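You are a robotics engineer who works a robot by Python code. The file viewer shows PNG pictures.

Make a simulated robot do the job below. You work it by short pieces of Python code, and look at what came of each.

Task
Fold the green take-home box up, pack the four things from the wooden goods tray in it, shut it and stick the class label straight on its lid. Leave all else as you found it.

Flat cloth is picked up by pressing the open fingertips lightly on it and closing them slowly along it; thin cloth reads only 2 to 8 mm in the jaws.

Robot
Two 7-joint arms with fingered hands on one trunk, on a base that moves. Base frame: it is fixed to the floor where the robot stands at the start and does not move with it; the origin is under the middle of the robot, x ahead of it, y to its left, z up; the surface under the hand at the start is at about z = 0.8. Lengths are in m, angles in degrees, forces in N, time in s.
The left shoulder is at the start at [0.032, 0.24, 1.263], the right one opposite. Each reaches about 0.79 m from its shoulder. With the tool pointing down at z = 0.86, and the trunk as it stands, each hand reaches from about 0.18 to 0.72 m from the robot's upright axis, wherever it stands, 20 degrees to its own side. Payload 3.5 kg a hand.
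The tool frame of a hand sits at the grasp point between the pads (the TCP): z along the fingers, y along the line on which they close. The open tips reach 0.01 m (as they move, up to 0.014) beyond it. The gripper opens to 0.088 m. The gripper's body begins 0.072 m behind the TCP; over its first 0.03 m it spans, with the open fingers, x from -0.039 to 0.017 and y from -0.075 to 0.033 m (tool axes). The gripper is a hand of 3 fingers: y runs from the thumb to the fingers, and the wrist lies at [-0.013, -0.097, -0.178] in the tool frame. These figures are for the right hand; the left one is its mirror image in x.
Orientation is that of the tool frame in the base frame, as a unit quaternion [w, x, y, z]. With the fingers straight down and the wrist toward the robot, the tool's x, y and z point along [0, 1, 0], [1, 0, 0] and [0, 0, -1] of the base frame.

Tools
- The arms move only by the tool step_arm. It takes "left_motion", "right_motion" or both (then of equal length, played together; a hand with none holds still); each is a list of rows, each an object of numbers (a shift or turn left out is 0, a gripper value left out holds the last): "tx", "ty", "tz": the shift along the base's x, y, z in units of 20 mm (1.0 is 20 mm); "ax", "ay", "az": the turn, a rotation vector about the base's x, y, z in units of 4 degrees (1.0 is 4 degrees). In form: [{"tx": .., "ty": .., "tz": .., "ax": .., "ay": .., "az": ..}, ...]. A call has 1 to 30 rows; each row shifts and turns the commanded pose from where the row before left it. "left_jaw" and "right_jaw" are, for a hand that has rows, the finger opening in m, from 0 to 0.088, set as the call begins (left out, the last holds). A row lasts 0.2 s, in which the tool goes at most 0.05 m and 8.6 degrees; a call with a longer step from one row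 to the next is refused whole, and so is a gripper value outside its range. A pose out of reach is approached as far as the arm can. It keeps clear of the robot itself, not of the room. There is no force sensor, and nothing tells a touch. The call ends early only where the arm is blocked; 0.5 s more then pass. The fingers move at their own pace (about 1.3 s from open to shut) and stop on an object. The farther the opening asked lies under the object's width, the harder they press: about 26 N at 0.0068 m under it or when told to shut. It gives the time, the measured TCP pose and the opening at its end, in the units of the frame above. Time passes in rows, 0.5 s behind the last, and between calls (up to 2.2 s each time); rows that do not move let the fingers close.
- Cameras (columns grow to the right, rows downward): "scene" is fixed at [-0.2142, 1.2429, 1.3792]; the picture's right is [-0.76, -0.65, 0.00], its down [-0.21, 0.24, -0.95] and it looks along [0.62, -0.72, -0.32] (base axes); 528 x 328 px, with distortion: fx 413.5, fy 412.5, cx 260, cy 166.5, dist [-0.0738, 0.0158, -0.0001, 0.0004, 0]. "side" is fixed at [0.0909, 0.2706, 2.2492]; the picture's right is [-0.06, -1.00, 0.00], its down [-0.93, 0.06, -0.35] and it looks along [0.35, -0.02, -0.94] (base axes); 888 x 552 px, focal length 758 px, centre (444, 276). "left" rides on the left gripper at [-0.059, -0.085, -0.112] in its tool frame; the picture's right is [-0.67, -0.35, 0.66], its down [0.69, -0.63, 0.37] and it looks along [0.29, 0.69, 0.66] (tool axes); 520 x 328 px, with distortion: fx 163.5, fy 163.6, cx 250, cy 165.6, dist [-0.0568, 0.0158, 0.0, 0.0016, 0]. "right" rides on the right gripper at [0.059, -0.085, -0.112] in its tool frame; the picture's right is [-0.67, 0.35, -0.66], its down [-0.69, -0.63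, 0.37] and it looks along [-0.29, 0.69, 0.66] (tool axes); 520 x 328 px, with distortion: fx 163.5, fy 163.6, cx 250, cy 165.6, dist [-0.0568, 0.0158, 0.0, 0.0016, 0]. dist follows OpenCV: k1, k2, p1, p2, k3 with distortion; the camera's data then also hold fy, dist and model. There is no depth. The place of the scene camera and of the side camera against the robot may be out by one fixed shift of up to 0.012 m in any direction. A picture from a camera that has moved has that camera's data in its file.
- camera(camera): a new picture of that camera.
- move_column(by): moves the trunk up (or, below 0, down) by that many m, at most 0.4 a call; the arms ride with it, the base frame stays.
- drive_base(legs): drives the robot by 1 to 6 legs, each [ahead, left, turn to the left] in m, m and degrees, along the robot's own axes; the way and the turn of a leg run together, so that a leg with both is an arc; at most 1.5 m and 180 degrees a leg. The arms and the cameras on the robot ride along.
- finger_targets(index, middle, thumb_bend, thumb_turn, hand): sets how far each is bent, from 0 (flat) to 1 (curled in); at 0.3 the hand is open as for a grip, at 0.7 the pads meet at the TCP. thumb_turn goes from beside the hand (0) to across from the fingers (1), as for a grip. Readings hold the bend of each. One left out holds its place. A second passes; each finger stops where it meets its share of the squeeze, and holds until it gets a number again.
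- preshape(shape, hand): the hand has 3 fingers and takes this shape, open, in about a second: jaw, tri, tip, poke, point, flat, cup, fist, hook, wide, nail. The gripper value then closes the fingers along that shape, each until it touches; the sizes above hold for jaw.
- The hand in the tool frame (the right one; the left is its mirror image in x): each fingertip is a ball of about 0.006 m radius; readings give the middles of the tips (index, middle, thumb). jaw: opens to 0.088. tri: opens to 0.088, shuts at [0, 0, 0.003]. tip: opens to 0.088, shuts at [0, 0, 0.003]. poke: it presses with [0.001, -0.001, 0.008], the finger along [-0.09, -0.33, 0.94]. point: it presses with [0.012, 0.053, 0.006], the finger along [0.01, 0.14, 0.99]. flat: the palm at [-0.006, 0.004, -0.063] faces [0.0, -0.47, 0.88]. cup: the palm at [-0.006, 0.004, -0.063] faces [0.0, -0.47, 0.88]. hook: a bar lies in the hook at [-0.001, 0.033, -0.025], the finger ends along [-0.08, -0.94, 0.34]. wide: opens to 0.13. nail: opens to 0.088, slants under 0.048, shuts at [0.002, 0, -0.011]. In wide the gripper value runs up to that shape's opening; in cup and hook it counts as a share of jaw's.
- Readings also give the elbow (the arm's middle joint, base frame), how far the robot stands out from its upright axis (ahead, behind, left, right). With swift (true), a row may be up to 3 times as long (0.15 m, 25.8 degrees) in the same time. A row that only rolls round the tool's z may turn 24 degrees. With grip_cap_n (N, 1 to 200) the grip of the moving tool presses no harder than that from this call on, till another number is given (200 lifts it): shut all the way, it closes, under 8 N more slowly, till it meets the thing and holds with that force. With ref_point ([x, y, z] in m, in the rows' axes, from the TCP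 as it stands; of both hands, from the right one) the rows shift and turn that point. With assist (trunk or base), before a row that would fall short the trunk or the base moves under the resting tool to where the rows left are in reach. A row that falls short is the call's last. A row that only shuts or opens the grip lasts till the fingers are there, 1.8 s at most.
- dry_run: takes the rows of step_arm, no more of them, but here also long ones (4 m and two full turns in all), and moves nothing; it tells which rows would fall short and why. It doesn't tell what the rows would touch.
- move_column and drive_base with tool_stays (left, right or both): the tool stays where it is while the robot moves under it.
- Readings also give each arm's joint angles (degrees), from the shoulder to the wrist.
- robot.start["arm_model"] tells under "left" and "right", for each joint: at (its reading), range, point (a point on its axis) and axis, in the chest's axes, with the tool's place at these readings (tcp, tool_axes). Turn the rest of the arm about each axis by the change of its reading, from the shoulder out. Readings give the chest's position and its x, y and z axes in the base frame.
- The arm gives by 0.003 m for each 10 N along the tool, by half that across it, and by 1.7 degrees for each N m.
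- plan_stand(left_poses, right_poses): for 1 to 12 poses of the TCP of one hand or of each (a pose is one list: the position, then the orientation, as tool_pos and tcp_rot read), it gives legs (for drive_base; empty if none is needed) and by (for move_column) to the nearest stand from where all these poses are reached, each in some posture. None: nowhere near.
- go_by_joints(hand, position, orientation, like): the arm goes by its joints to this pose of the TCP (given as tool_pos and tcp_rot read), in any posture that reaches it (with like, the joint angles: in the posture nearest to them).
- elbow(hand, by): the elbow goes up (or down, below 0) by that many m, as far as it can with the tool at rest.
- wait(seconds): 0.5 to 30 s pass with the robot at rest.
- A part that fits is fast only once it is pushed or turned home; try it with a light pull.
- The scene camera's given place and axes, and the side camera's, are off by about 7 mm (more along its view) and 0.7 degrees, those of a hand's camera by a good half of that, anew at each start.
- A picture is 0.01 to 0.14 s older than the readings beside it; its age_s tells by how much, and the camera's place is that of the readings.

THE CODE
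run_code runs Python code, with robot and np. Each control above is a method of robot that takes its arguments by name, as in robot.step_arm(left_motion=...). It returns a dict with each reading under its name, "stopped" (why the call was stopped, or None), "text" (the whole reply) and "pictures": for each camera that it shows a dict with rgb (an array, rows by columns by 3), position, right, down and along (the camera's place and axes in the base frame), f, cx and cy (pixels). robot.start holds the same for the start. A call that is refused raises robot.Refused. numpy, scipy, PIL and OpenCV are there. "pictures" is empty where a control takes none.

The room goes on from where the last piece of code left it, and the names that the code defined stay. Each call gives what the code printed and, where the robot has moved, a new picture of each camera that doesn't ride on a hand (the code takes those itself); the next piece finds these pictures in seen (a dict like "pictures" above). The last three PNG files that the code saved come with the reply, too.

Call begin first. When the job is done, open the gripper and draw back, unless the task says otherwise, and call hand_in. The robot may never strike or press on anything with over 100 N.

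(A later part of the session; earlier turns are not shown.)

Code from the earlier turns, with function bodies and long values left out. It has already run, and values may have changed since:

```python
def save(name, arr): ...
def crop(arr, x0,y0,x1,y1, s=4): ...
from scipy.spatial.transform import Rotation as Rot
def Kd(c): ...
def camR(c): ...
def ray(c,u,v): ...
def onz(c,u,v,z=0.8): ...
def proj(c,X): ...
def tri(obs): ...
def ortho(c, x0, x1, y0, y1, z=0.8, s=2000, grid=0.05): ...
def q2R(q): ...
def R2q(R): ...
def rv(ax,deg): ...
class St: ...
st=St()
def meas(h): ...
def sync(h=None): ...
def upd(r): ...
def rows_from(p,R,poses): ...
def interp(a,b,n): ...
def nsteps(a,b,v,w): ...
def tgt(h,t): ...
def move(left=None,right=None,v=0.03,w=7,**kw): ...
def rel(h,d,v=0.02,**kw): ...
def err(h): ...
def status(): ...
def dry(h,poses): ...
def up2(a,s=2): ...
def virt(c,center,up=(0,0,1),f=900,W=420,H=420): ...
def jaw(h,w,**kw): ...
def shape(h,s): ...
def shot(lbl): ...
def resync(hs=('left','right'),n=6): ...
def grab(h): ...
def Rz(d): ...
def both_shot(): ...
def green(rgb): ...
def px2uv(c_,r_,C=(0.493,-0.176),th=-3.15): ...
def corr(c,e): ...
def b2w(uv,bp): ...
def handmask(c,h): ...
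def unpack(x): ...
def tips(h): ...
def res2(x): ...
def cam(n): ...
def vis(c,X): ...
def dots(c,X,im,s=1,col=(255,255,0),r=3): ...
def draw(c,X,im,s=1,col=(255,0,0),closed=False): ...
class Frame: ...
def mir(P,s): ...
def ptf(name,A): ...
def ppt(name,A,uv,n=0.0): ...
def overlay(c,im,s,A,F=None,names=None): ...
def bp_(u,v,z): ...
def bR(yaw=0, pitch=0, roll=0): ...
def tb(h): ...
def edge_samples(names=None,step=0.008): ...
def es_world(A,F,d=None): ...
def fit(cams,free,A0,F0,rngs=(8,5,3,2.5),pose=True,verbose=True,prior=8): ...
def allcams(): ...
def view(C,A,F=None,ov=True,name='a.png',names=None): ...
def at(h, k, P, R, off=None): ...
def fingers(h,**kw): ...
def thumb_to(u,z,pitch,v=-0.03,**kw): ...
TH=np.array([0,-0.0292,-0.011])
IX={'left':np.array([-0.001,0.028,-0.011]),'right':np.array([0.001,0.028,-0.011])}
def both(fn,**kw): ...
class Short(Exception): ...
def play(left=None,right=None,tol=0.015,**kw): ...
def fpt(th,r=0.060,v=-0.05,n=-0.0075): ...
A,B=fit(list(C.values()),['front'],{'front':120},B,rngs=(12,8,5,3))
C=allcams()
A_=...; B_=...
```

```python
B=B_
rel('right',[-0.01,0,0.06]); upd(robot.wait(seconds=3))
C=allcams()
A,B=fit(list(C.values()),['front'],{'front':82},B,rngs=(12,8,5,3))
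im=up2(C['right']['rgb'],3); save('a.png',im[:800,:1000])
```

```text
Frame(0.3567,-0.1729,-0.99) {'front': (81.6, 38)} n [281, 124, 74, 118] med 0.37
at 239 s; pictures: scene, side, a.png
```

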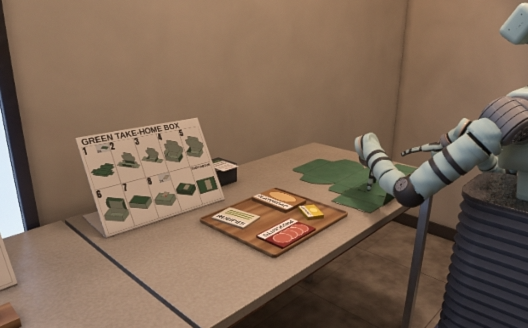

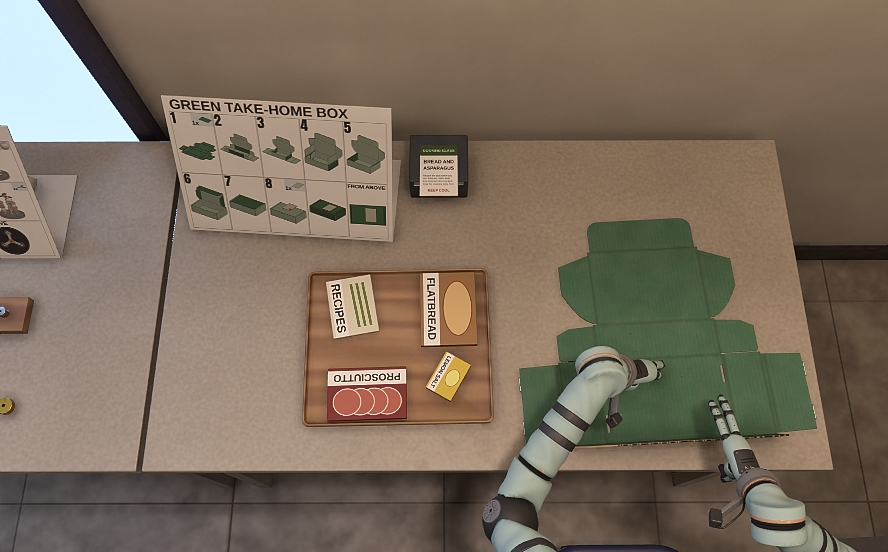

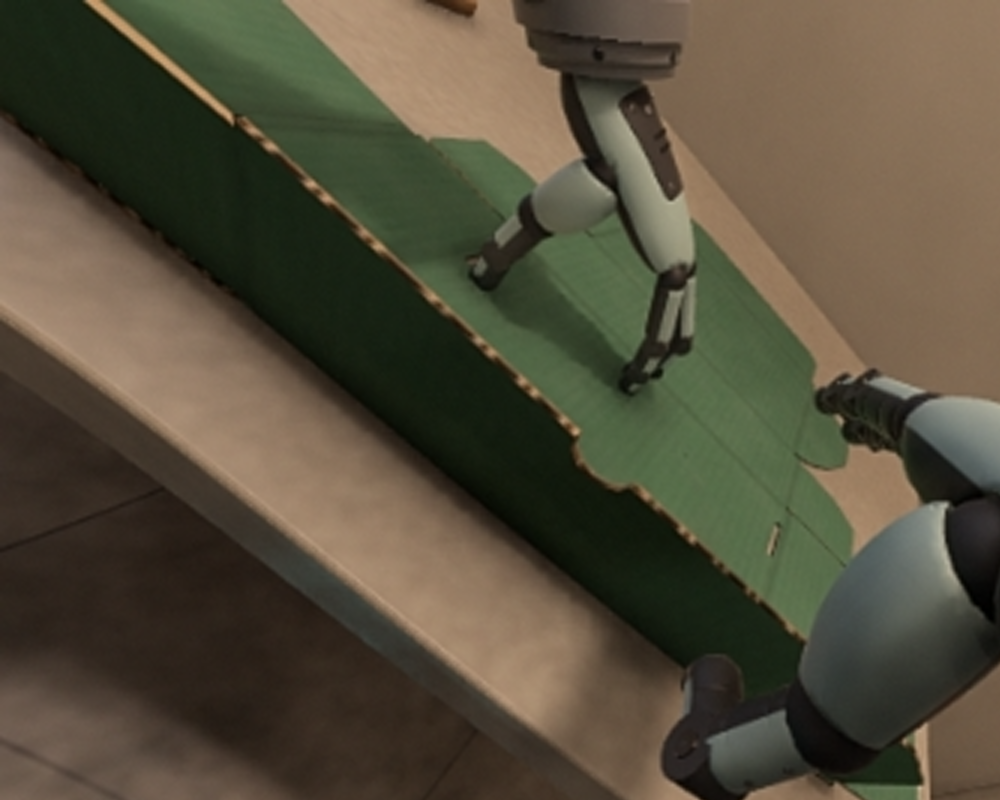

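```python
Rr=bR(-15,10)
move(right=at('right',2,fpt(70,v=-0.02)+[0,0,0.005],Rr,TH),v=0.015)
play(right=[at('right',2,fpt(t,v=-0.02),Rr,TH) for t in np.arange(75,136,5)])
C=allcams(); A,B=fit(list(C.values()),['front'],{'front':133},B,rngs=(12,8,5,3))
play(right=[at('right',2,fpt(t,v=-0.02),Rr,TH) for t in np.arange(130,74,-5)])
rel('right',[-0.01,0,0.04])
upd(robot.wait(seconds=1))
C=allcams()
A,B=fit(list(C.values()),['front'],{'front':93},B,rngs=(12,8,5,3))
```

```text
Frame(0.3563,-0.1735,-0.90) {'front': (135.5, 60)} n [236, 142, 123, 102] med 0.46
Frame(0.3573,-0.1735,-0.91) {'front': (89.9, 36)} n [188, 134, 85, 153] med 0.41
at 247 s; pictures: scene, side
```

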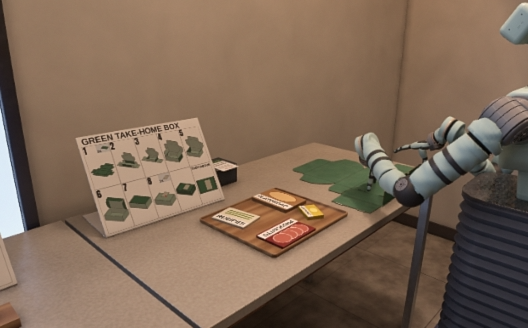

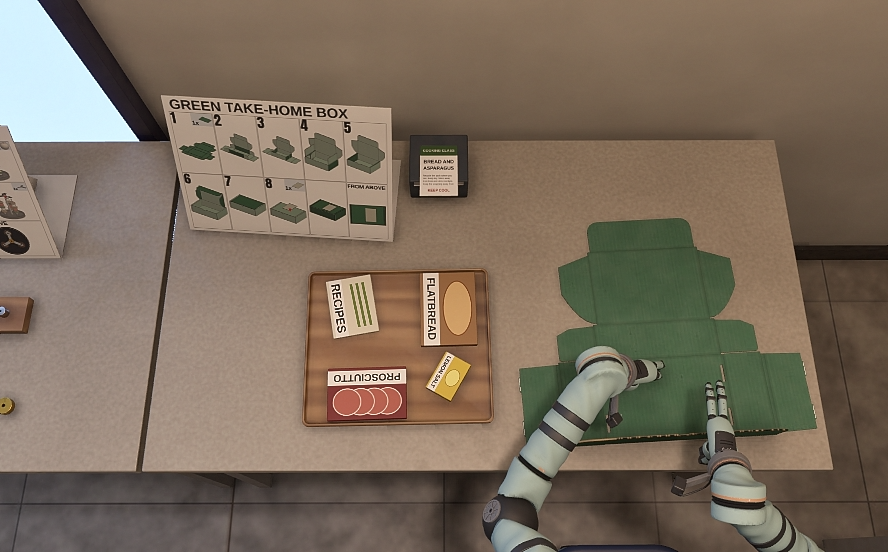

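```python
move(right=at('right',2,fpt(78,v=-0.02)+[0,0,0.005],Rr,TH),v=0.015)
play(right=[at('right',2,fpt(t,v=-0.02),Rr,TH) for t in np.arange(83,144,5)])
C=allcams(); A,B=fit(list(C.values()),['front'],{'front':143},B,rngs=(12,8,5,3))
play(right=[at('right',2,fpt(t,v=-0.02),Rr,TH) for t in np.arange(138,74,-5)])
rel('right',[-0.01,0,0.05])
C=allcams()
A,B=fit(list(C.values()),['front'],{'front':95},B,rngs=(12,8,5,3))
for yaw,pit in((90,0),(90,20),(75,20),(110,0)):
    print(yaw,pit,robot.plan_stand(right_poses=[list(map(float,at('right',2,bp_(0.25,-0.18,0.005),bR(yaw,pit),TH)[0]))+R2q(bR(yaw,pit))])['text'])
```

```text
Frame(0.3575,-0.1735,-0.79) {'front': (134.7, 41)} n [223, 137, 112, 66] med 0.44
Frame(0.3578,-0.1735,-0.81) {'front': (96.9, 76)} n [271, 141, 80, 161] med 0.39
90 0 legs: [[0.15, 0.075, 0.0]]
by: -0.2
90 20 legs: [[0.225, 0.075, 0.0]]
by: -0.1
75 20 legs: [[0.15, 0.075, 0.0]]
by: -0.2
110 0 legs: [[0.225, 0.075, 0.0]]
by: -0.1
at 255 s; pictures: scene, side
```

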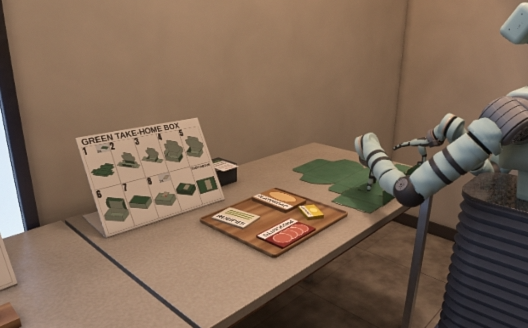

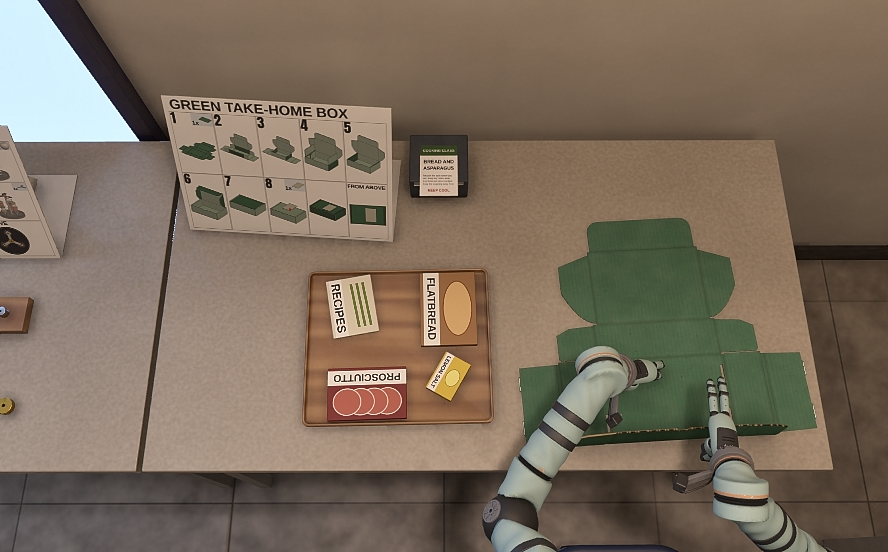

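```python
rel('left',[0,0,0.05],v=0.01)
move(left=(bp_(0.0,0.17,0.17),bR(-30)),right=(bp_(0.0,-0.22,0.17),bR(20)))
r=upd(robot.drive_base(legs=[[0.09,-0.005,2.0]])); print(r['robot x, y, heading'],r['stands out']); sync(); resync()
AM=robot.start['arm_model']
def chest(): return np.array(st.last['chest position']),np.array(st.last['chest axes']).T
def fk(h,q,ch=None):
    m=AM[h]; R=np.eye(3); t=np.zeros(3); pts=[]; axs=[]
    for i in range(7):
        a=np.array(m['axis'][i]); p=np.array(m['point'][i]); pts.append(R@p+t); axs.append(R@a)
        Ri=Rot.from_rotvec(a/np.linalg.norm(a)*np.radians(q[i]-m['at'][i])).as_matrix()
        t=R@(p-Ri@p)+t; R=R@Ri
    cp,cR=ch or chest()
    return cR@(R@np.array(m['tcp'])+t)+cp, cR@R@np.array(m['tool_axes']).T, np.array(pts)@cR.T+cp, np.array(axs)@cR.T
for h in('left','right'):
    p,R,pts,_=fk(h,st.last[h+'_joint angles']); print(p-meas(h)[0],np.degrees(Rot.from_matrix(R@meas(h)[1].T).as_rotvec()),pts[3],st.last[h+'_elbow'],pts[5])
def ik(h,p,R,q0=None,ch=None,it=60):
    q=np.array(q0 if q0 is not None else st.last[h+'_joint angles'],float); rg=np.array(AM[h]['range'])
    for _ in range(it):
        p1,R1,pts,axs=fk(h,q,ch); e=np.r_[p-p1,0.2*Rot.from_matrix(R@R1.T).as_rotvec()]
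        if np.linalg.norm(e)<2e-4: break
        J=np.vstack([np.cross(axs,p1-pts).T,0.2*axs.T])
        dq=J.T@np.linalg.solve(J@J.T+1e-4*np.eye(6),e)
        lock=((q<=rg[:,0]+2.01)&(dq<0))|((q>=rg[:,1]-2.01)&(dq>0))
        if lock.any():
            J[:,lock]=0; dq=J.T@np.linalg.solve(J@J.T+1e-4*np.eye(6),e)
        dq=np.degrees(dq); dq*=min(1,12/np.abs(dq).max()); q=np.clip(q+dq,rg[:,0]+2,rg[:,1]-2)
    return q,np.linalg.norm(e),pts
for u,v,z,yaw,pit in[(0.12,-0.11,0.03,90,0),(0.12,-0.11,0.03,90,20),(0.15,-0.1,0.1,90,0),(0.08,-0.06,0.15,100,0),(0.0,-0.06,0.1,90,0),(0.19,-0.16,0.005,60,10)]:
    P_,R_=at('right',0,bp_(u,v,z),bR(yaw,pit),[0,0.08,-0.013]); q,e,pts=ik('right',P_,R_); print((u,v,z,yaw,pit),round(e,4),np.round(q),'elb',B.l(pts[3]),'wr',B.l(pts[5]))
```

```text
[-0.0365, -0.1583, -2.1] [0.589, 0.25, 0.505, 0.417]
resync left [-0.6  0.1  0.7]
resync right [-0.4  0.1 -1.6]
[-0.0007  0.0004  0.0038] [-0.0887 -0.1469  0.0043] [0.2251 0.2659 1.0092] [0.2215, 0.2646, 1.0061] [0.3644 0.0587 1.1513]
[-0.0024  0.0009  0.0036] [-0.0745 -0.1083 -0.1042] [ 0.1926 -0.5153  0.936 ] [0.1927, -0.5122, 0.9379] [ 0.3654 -0.4335  1.1506]
(0.12, -0.11, 0.03, 90, 0) 0.0002 [  40.   18.    2.   77.  101. -128.  -29.] elb [-0.1467 -0.3002  0.1288] wr [ 0.1326 -0.2869  0.1949]
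(0.12, -0.11, 0.03, 90, 20) 0.0 [  39.   16.   11.   63.  110. -122.  -46.] elb [-0.1522 -0.2956  0.123 ] wr [ 0.1327 -0.3326  0.1244]
(0.15, -0.1, 0.1, 90, 0) 0.0 [  50.   20.    2.   74.  109. -135.  -19.] elb [-0.1066 -0.299   0.1671] wr [ 0.1627 -0.2769  0.2648]
(0.08, -0.06, 0.15, 100, 0) 0.0 [  49.   24.   -8.   90.  128. -142.   -2.] elb [-0.1102 -0.3172  0.1705] wr [ 0.1233 -0.232   0.3148]
(0.0, -0.06, 0.1, 90, 0) 0.0 [  28.   23.   -6.  116.  117. -136.    5.] elb [-0.2043 -0.3331  0.1029] wr [ 0.0127 -0.2369  0.2648]
(0.19, -0.16, 0.005, 60, 10) 0.0 [ 32.  17.  11.  76.  84. -98. -35.] elb [-0.1836 -0.3058  0.1047] wr [ 0.0996 -0.342   0.1366]
at 265 s; pictures: scene, side
```

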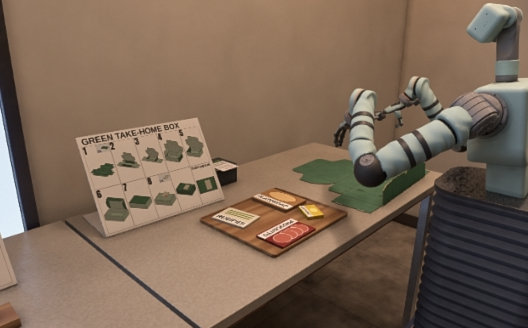

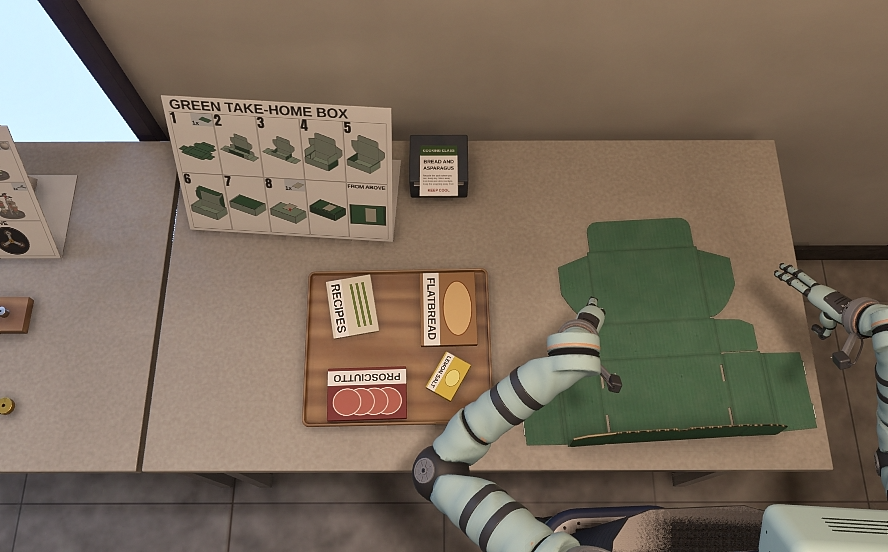

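```python
C=allcams(); A,B=fit([C['side'],C['scene']],['front'],A,B)
jaw('left',0.04)
G=B.w(ppt('front',A,[-0.079-0.048,0.035])[0]); Rg=bR(0,-8)
print(dry('left',[(G+[0,0,0.08],Rg),(G,Rg)]))
shape('right','flat')
move(left=(G+[0,0,0.07],Rg), right=at('right',0,bp_(0.13,-0.25,0.10),bR(85,10),[0,0.08,-0.013]))
move(left=(G,Rg),v=0.012)
jaw('left',0.0,grip_cap_n=18); status(); print(tb('left'))
C=allcams(); view(C,A,ov=False)
```

```text
Frame(0.3577,-0.1734,-0.86) {'front': (93.7, 72)} n [257, 195] med 0.46
every row is in reach
left fingertips at the last pose, as now bent (base frame): [[0.308, -0.141, 0.843], [0.308, -0.126, 0.843], [0.255, -0.136, 0.851]]
left [ 0.2813 -0.136   0.8485] err [-1.   1.3 -0.9] [-0.  -0.1 -0.4] open 0.0 q [67.4, 32.0, -81.8, 133.4, 82.3, -132.5, 158.5] elb [0.3064, 0.1488, 1.0352]
right [ 0.4765 -0.5018  0.8736] err [ 0.4 -0.3  0.3] [ 0.2 -0.1 -0.2] open 0.0807 q [41.6, 32.1, 16.0, 67.3, 125.3, -141.4, -26.8] elb [0.2058, -0.546, 0.9642]
[[-74.8  33.   45.5]
 [-74.   45.4  44.8]
 [-85.2  35.5  47.9]]
at 274 s; pictures: scene, side, a.png
```

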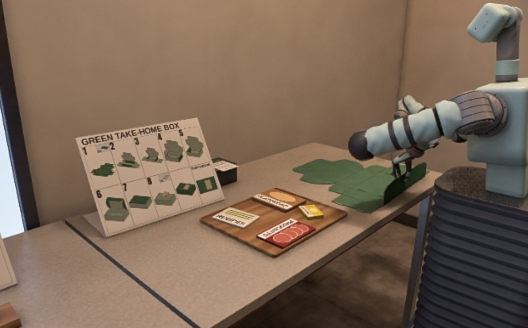

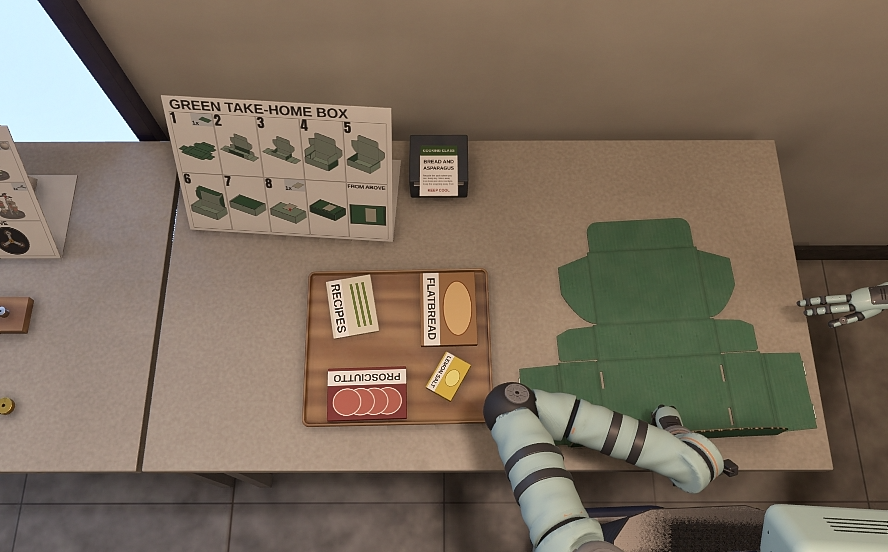

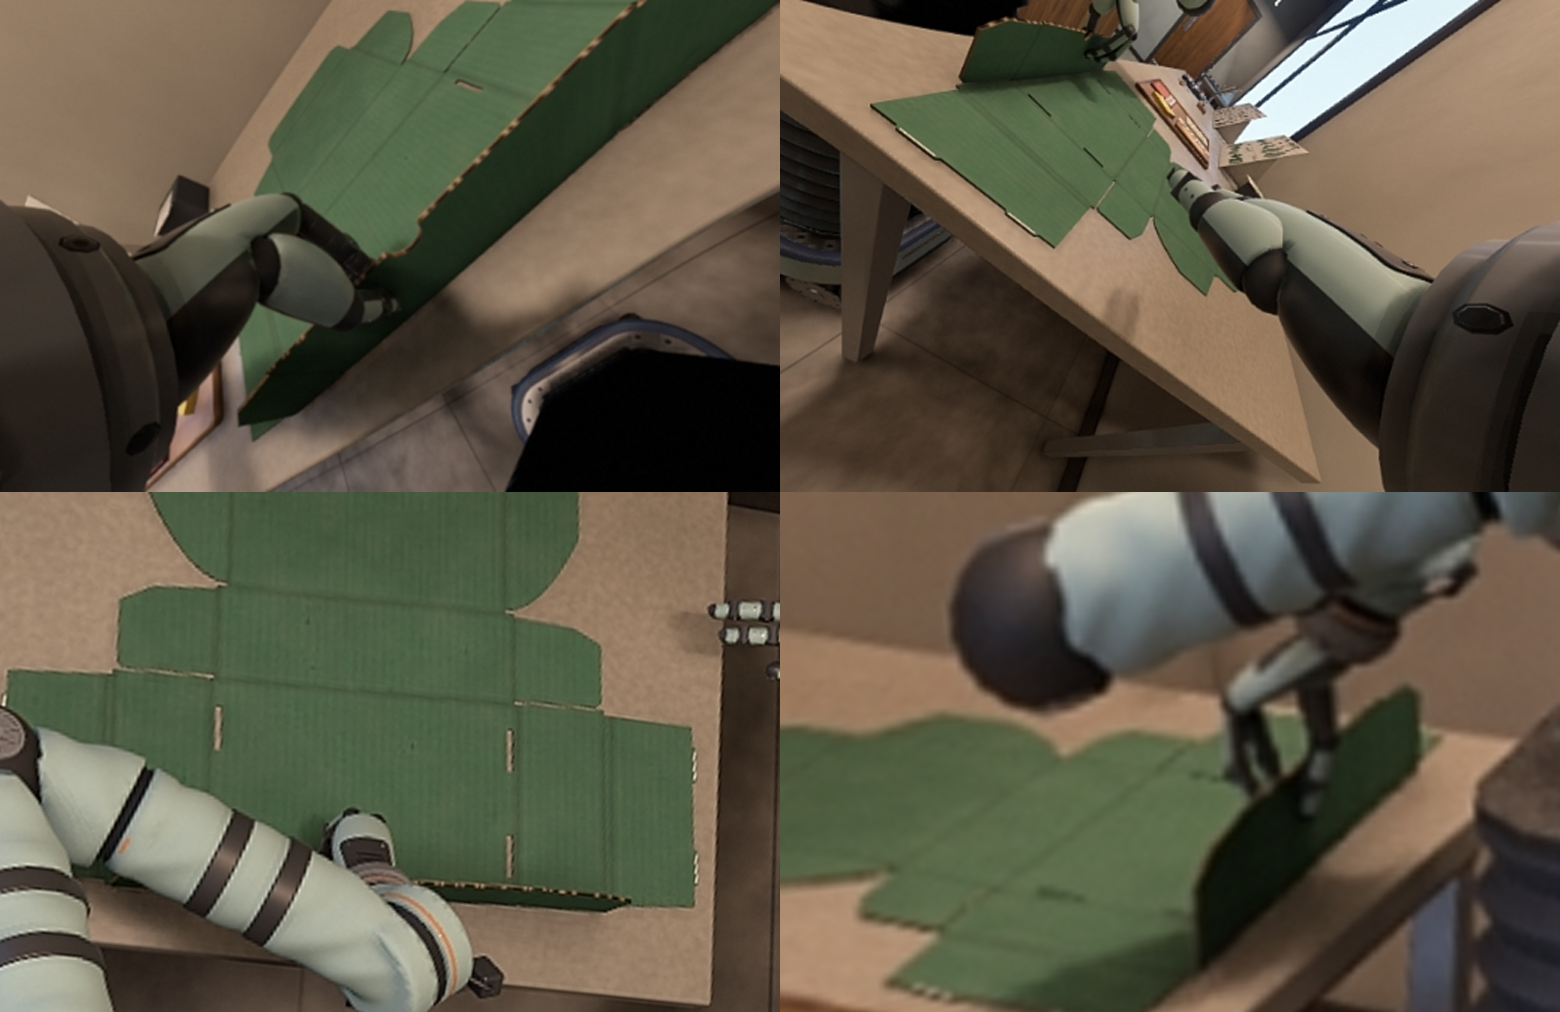

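```python
def about(pose,point,axis,deg):
    R=rv(axis,deg); return (np.array(point)+R@(pose[0]-np.array(point)),R@pose[1])
G0=st.cmd['left']
path=[about(G0,bp_(0.30,0,0),B.R[:,1],a) for a in np.arange(1,17,1.0)]
print(dry('left',path))
play(left=path); status()
C=allcams(); view(C,A,ov=False)
```

```text
every row is in reach
left fingertips at the last pose, as now bent (base frame): [[0.312, -0.14, 0.947], [0.312, -0.127, 0.946], [0.304, -0.136, 0.951]]
left [ 0.3103 -0.1368  0.9516] err [-0.2  0.9  0.5] [-0.2 -0.2  0.1] open 0.0 q [80.2, 38.9, -64.7, 126.7, 114.8, -125.0, 145.1] elb [0.3307, 0.1587, 1.1201]
right [ 0.4765 -0.5017  0.8737] err [ 0.4 -0.2  0.4] [ 0.2 -0.1 -0.2] open 0.0807 q [41.6, 32.1, 16.0, 67.4, 125.3, -141.4, -26.8] elb [0.2069, -0.5452, 0.9676]
at 278 s; pictures: scene, side, a.png
```

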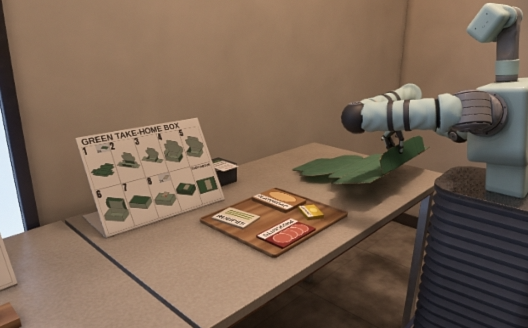

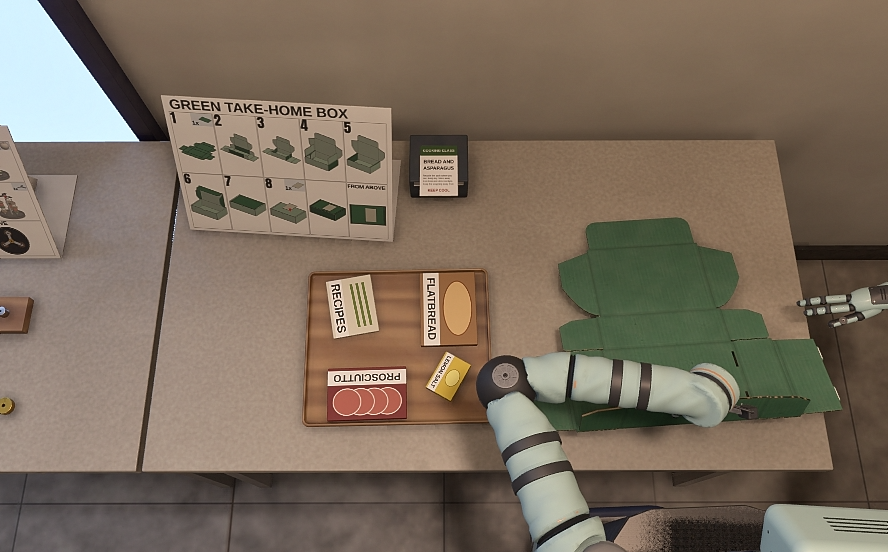

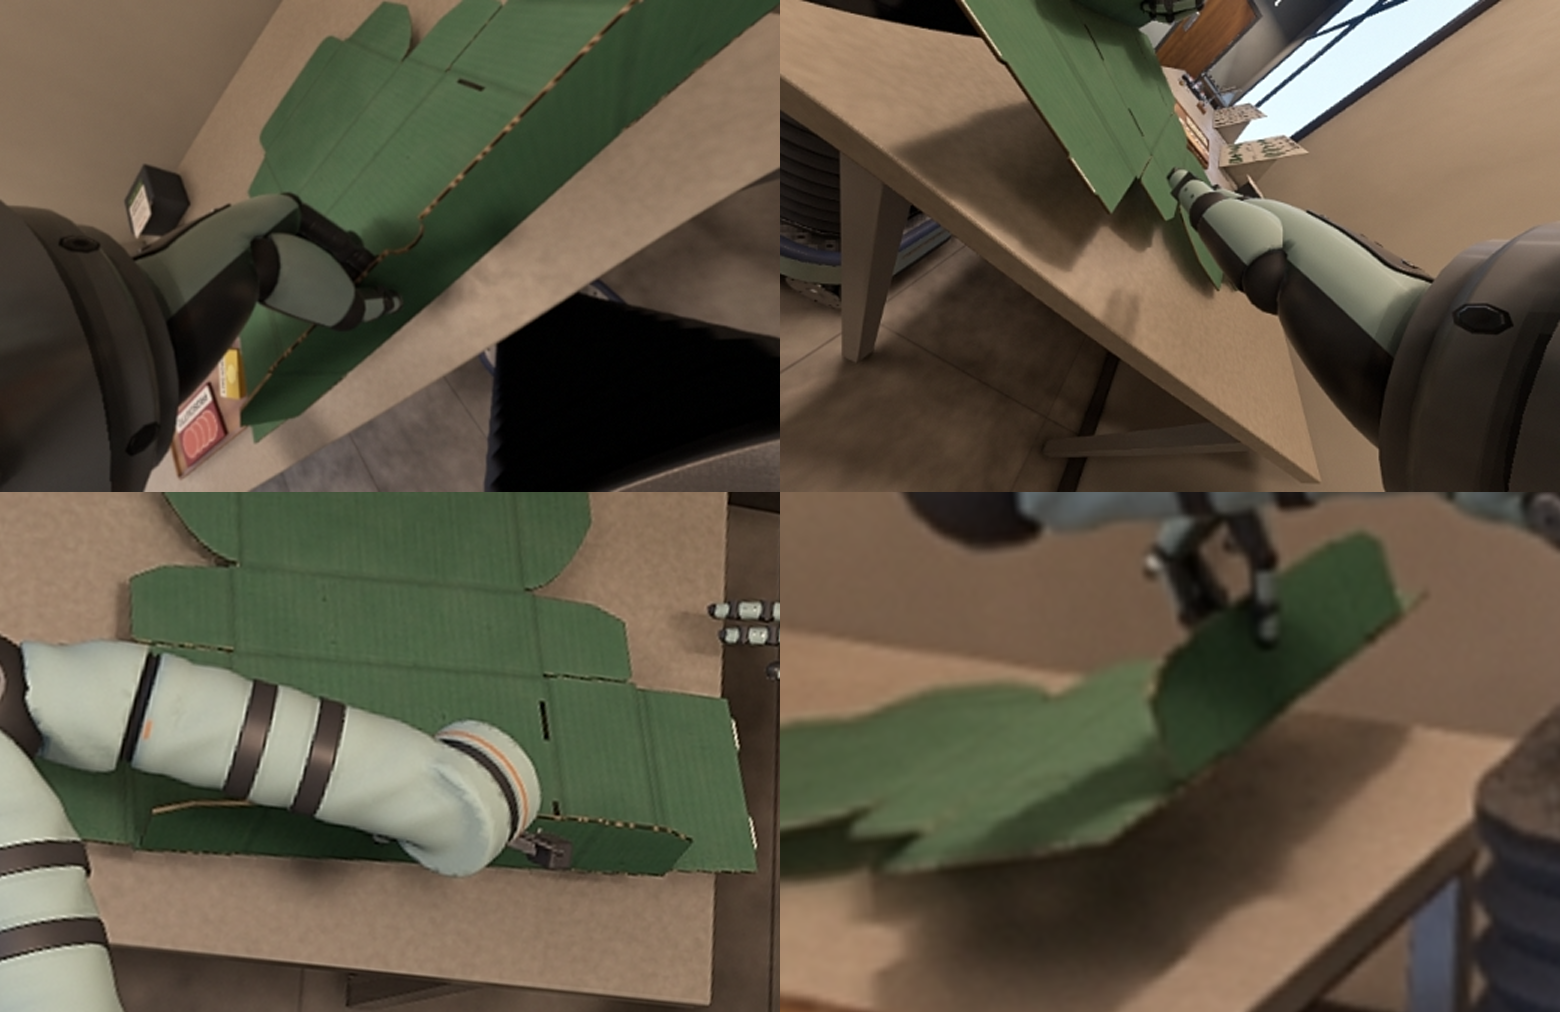

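```python
path=[about(G0,bp_(0.30,0,0),B.R[:,1],a) for a in np.arange(17,23,1.0)]
play(left=path)
FL=np.array([0,0.08,-0.013]); print(st.last['right_fingertips'])
for u,yaw in((0.21,80),(0.20,75),(0.19,85)):
    P1=at('right',0,bp_(u-0.11*np.cos(np.radians(yaw)),-0.205,0.014),bR(yaw,20),FL); P2=at('right',0,bp_(u,-0.095,0.014),bR(yaw,20),FL)
    print(u,yaw,dry('right',[P1,P2])); q,e,pts=ik('right',*P2); print(e,np.round(q),B.l(pts[3]),B.l(pts[5]))
```

```text
[[0.0098, 0.0811, -0.0212], [-0.009, 0.0889, -0.0159], [0.0339, 0.0482, -0.0395]]
0.21 80 every row is in reach
right fingertips at the last pose, as now bent (base frame): [[0.556, -0.271, 0.824], [0.576, -0.266, 0.822], [0.525, -0.304, 0.83]]
1.8830385006609765e-05 [  54.   11.   26.   37.   85. -106.  -63.] [-0.0912 -0.2623  0.1715] [ 0.1839 -0.3164  0.1084]
0.2 75 every row is in reach
right fingertips at the last pose, as now bent (base frame): [[0.546, -0.27, 0.824], [0.567, -0.267, 0.822], [0.513, -0.3, 0.83]]
5.637574082709848e-05 [  46.    7.   26.   54.   84. -108.  -54.] [-0.1246 -0.2508  0.1341] [ 0.1546 -0.3133  0.1084]
0.19 85 right hand would fall short: row 1 (row 1: the arm is stretched; short by 0.005 m and 0.0 degrees; another posture of the arm reaches the last pose; with assist the robot looks for a place from which the rows are in reach)
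right fingertips at the last pose, as now bent (base frame): [[0.536, -0.272, 0.824], [0.556, -0.265, 0.822], [0.508, -0.307, 0.83]]
0.00016997655363788279 [  54.   12.   25.   37.   88. -112.  -63.] [-0.0923 -0.264   0.1704] [ 0.1831 -0.3178  0.1085]
at 279 s; pictures: scene, side
```

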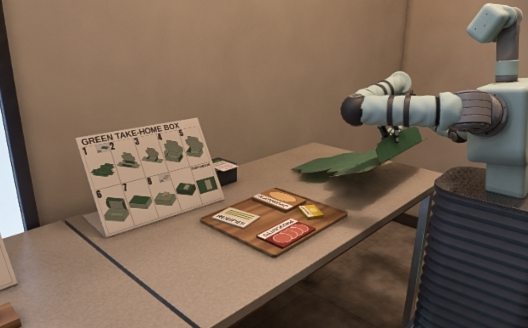

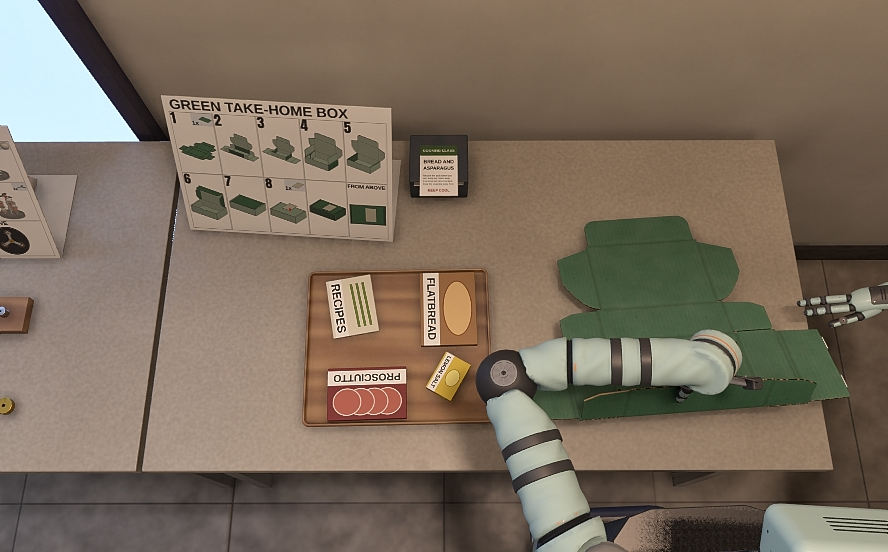

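```python
FL=np.array([0,0.085,-0.0185])
Rr=bR(78,20); d=np.array([np.cos(np.radians(78)),np.sin(np.radians(78)),0]); T=np.array([0.21,-0.09,0.012])
move(right=at('right',0,B.w(T-0.13*d+[0,0,0.04]),Rr,FL))
move(right=at('right',0,B.w(T-0.115*d),Rr,FL),v=0.01); status(); print(tb('right'),B.l(st.last['right_elbow']))
C=allcams(); view(C,A,ov=False)
```

```text
left [ 0.3288 -0.1356  0.9863] err [ 0.6  2.4 -0.3] [-0.2 -0.1 -0.1] open 0.0 q [84.2, 40.4, -60.8, 119.3, 125.6, -124.6, 138.3] elb [0.3361, 0.161, 1.144]
right [ 0.5241 -0.45    0.7686] err [-0.3  0.4  3.1] [0.1 0.2 0.1] open 0.0807 q [49.6, 22.1, 26.1, 35.4, 96.2, -114.6, -63.7] elb [0.2401, -0.4937, 0.971]
[[ 175.3 -204.6   16.3]
 [ 195.6 -199.6   14. ]
 [ 144.1 -236.    22.3]] [-0.1128 -0.322   0.171 ]
at 283 s; pictures: scene, side, a.png
```

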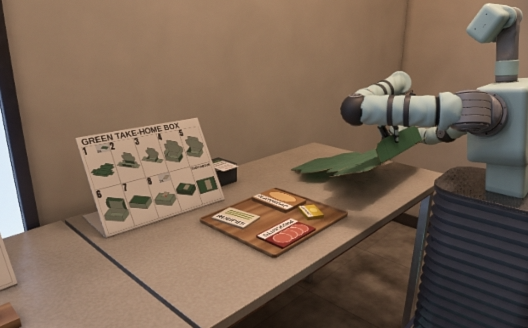

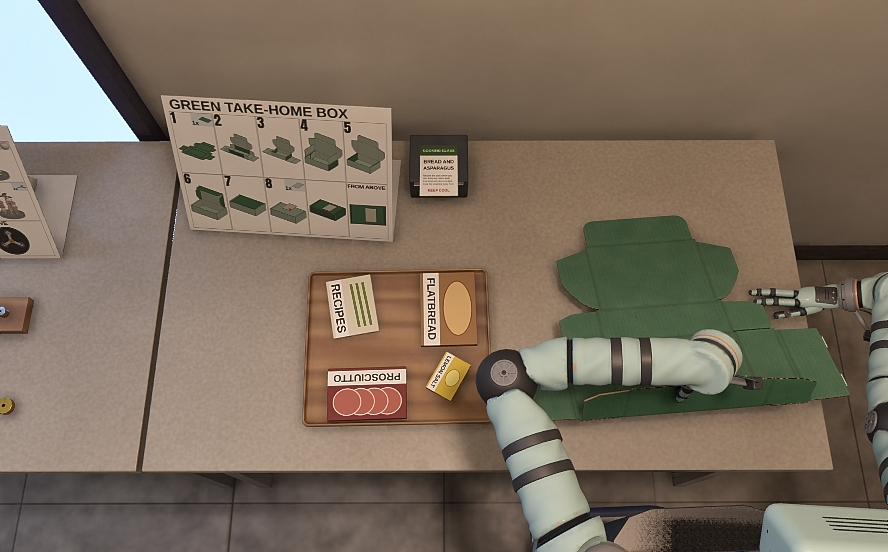

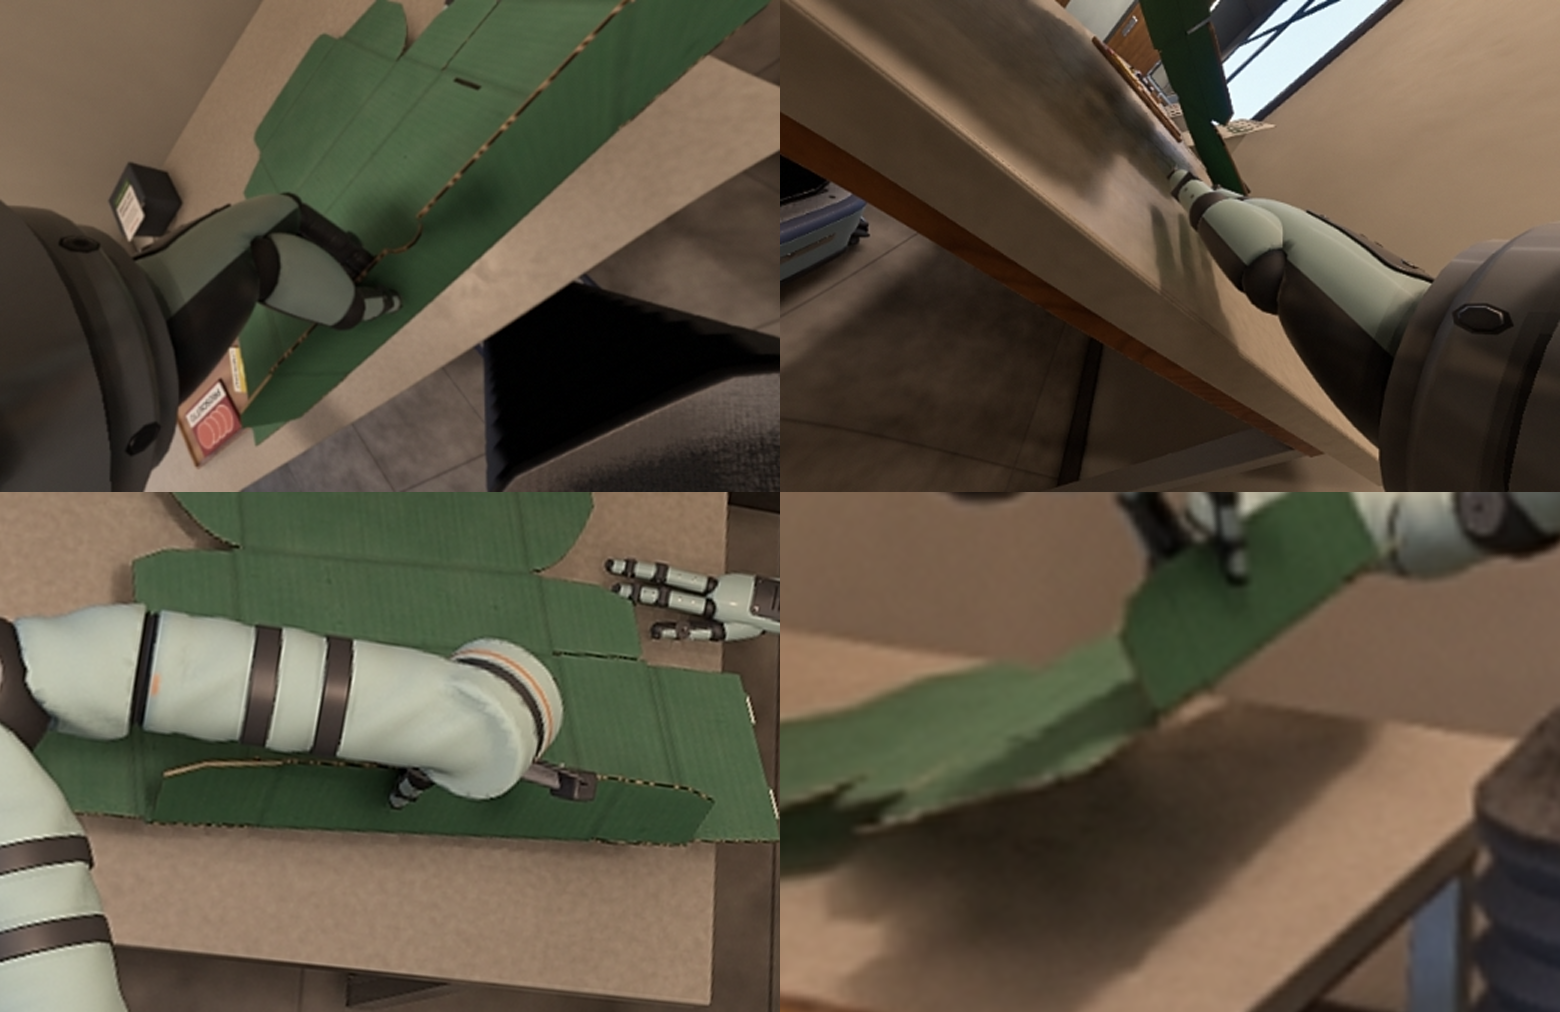

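```python
T=np.array([0.225,-0.10,0.011]); Rr=bR(75,18)
move(right=at('right',0,B.w([0.21,-0.165,0.011]),Rr,FL),v=0.01)
path=[about(G0,bp_(0.30,0,0),B.R[:,1],a) for a in np.arange(21,11,-1.0)]
play(left=path,right=interp(st.cmd['right'],at('right',0,B.w([0.22,-0.125,0.011]),Rr,FL),10))
path=[about(G0,bp_(0.30,0,0),B.R[:,1],a) for a in np.arange(11,-0.1,-1.0)]
play(left=path,right=interp(st.cmd['right'],at('right',0,B.w(T),Rr,FL),12))
status(); print(tb('right'),B.l(st.last['right_elbow']))
C=allcams(); view(C,A,ov=False)
```

```text
left [ 0.2812 -0.1357  0.8481] err [-1.1  1.6 -1.3] [0.  0.  0.1] open 0.0 q [67.2, 31.9, -81.8, 133.2, 82.4, -132.6, 158.8] elb [0.3063, 0.1482, 1.0378]
right [ 0.5591 -0.3496  0.7697] err [-1.6 -0.6  2.6] [ 0.2  0.1 -0.2] open 0.0807 q [51.9, 12.6, 20.2, 39.5, 85.7, -99.4, -61.1] elb [0.2514, -0.4394, 0.9669]
[[ 213.2 -103.6   13.5]
 [ 232.9 -100.8    7.1]
 [ 181.7 -133.8   21.2]] [-0.1023 -0.2675  0.1669]
at 289 s; pictures: scene, side, a.png
```

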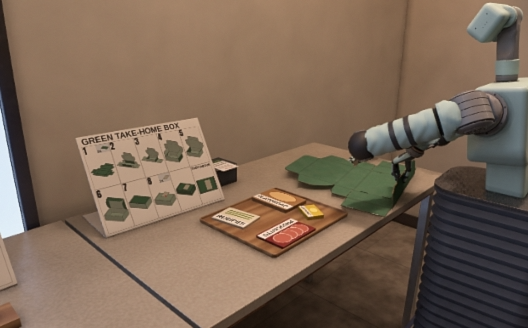

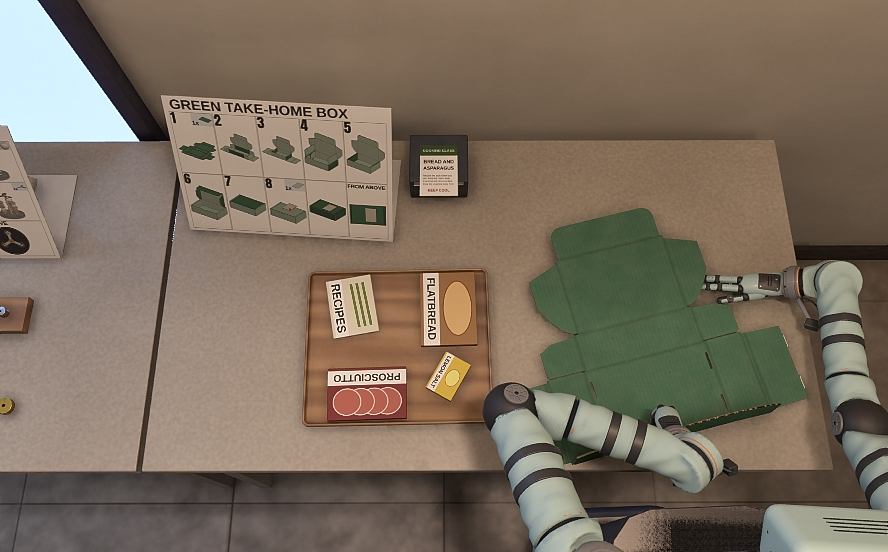

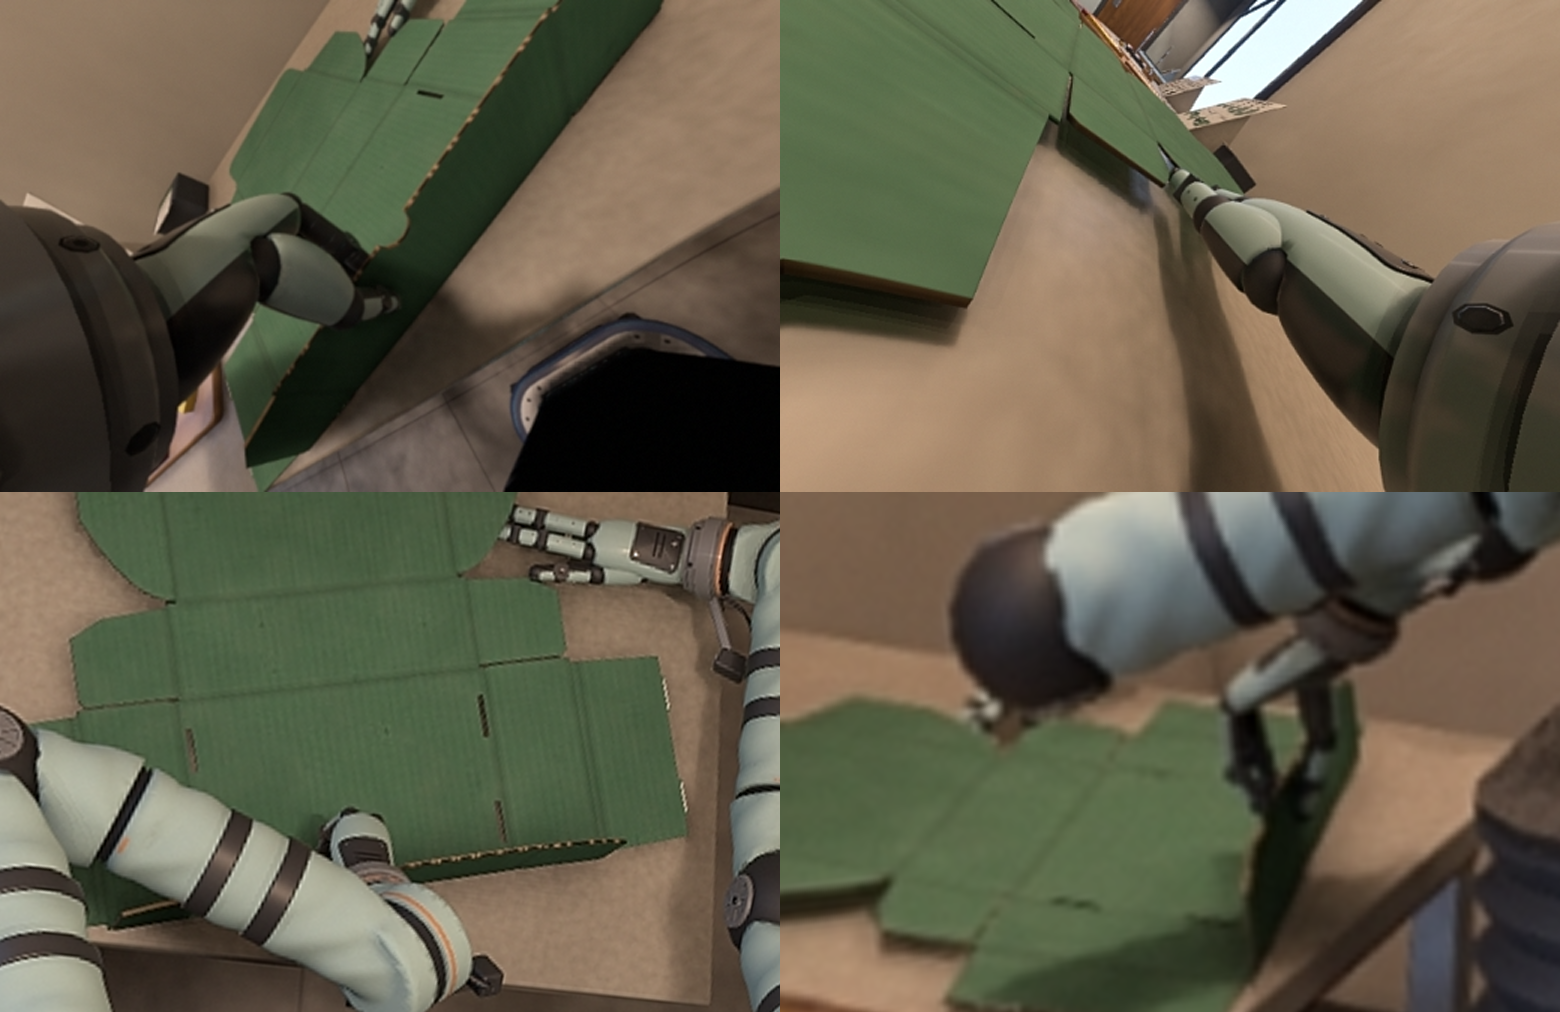

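```python
Fz=np.array([0,0,1.]); piv=st.cmd['left'][0].copy()
rel('right',[0,0,0.02],v=0.005)
L0,R0=st.cmd['left'],st.cmd['right']
L0=(L0[0]+[0,0,0.002],L0[1])
play(left=[about(L0,piv,Fz,-a) for a in np.arange(1,16,1.0)],right=[about(R0,piv,Fz,-a) for a in np.arange(1,16,1.0)])
rel('left',[0,0,-0.002])
jaw('left',0.05); rel('left',[0,0,0.08],v=0.02)
C=allcams(); A2,B2=fit([C['side'],C['scene']],['front','back','lid','dustR'],dict(A,back=10),B,rngs=(20,14,9,5,3)); view(C,A2,B2)
```

```text
Frame(0.3556,-0.1854,-1.99) {'front': (79.1, 10), 'back': (7.4, 0), 'lid': (-2.4, 0), 'dustR': (22.4, 37)} n [140, 117] med 0.54
at 298 s; pictures: scene, side, a.png
```

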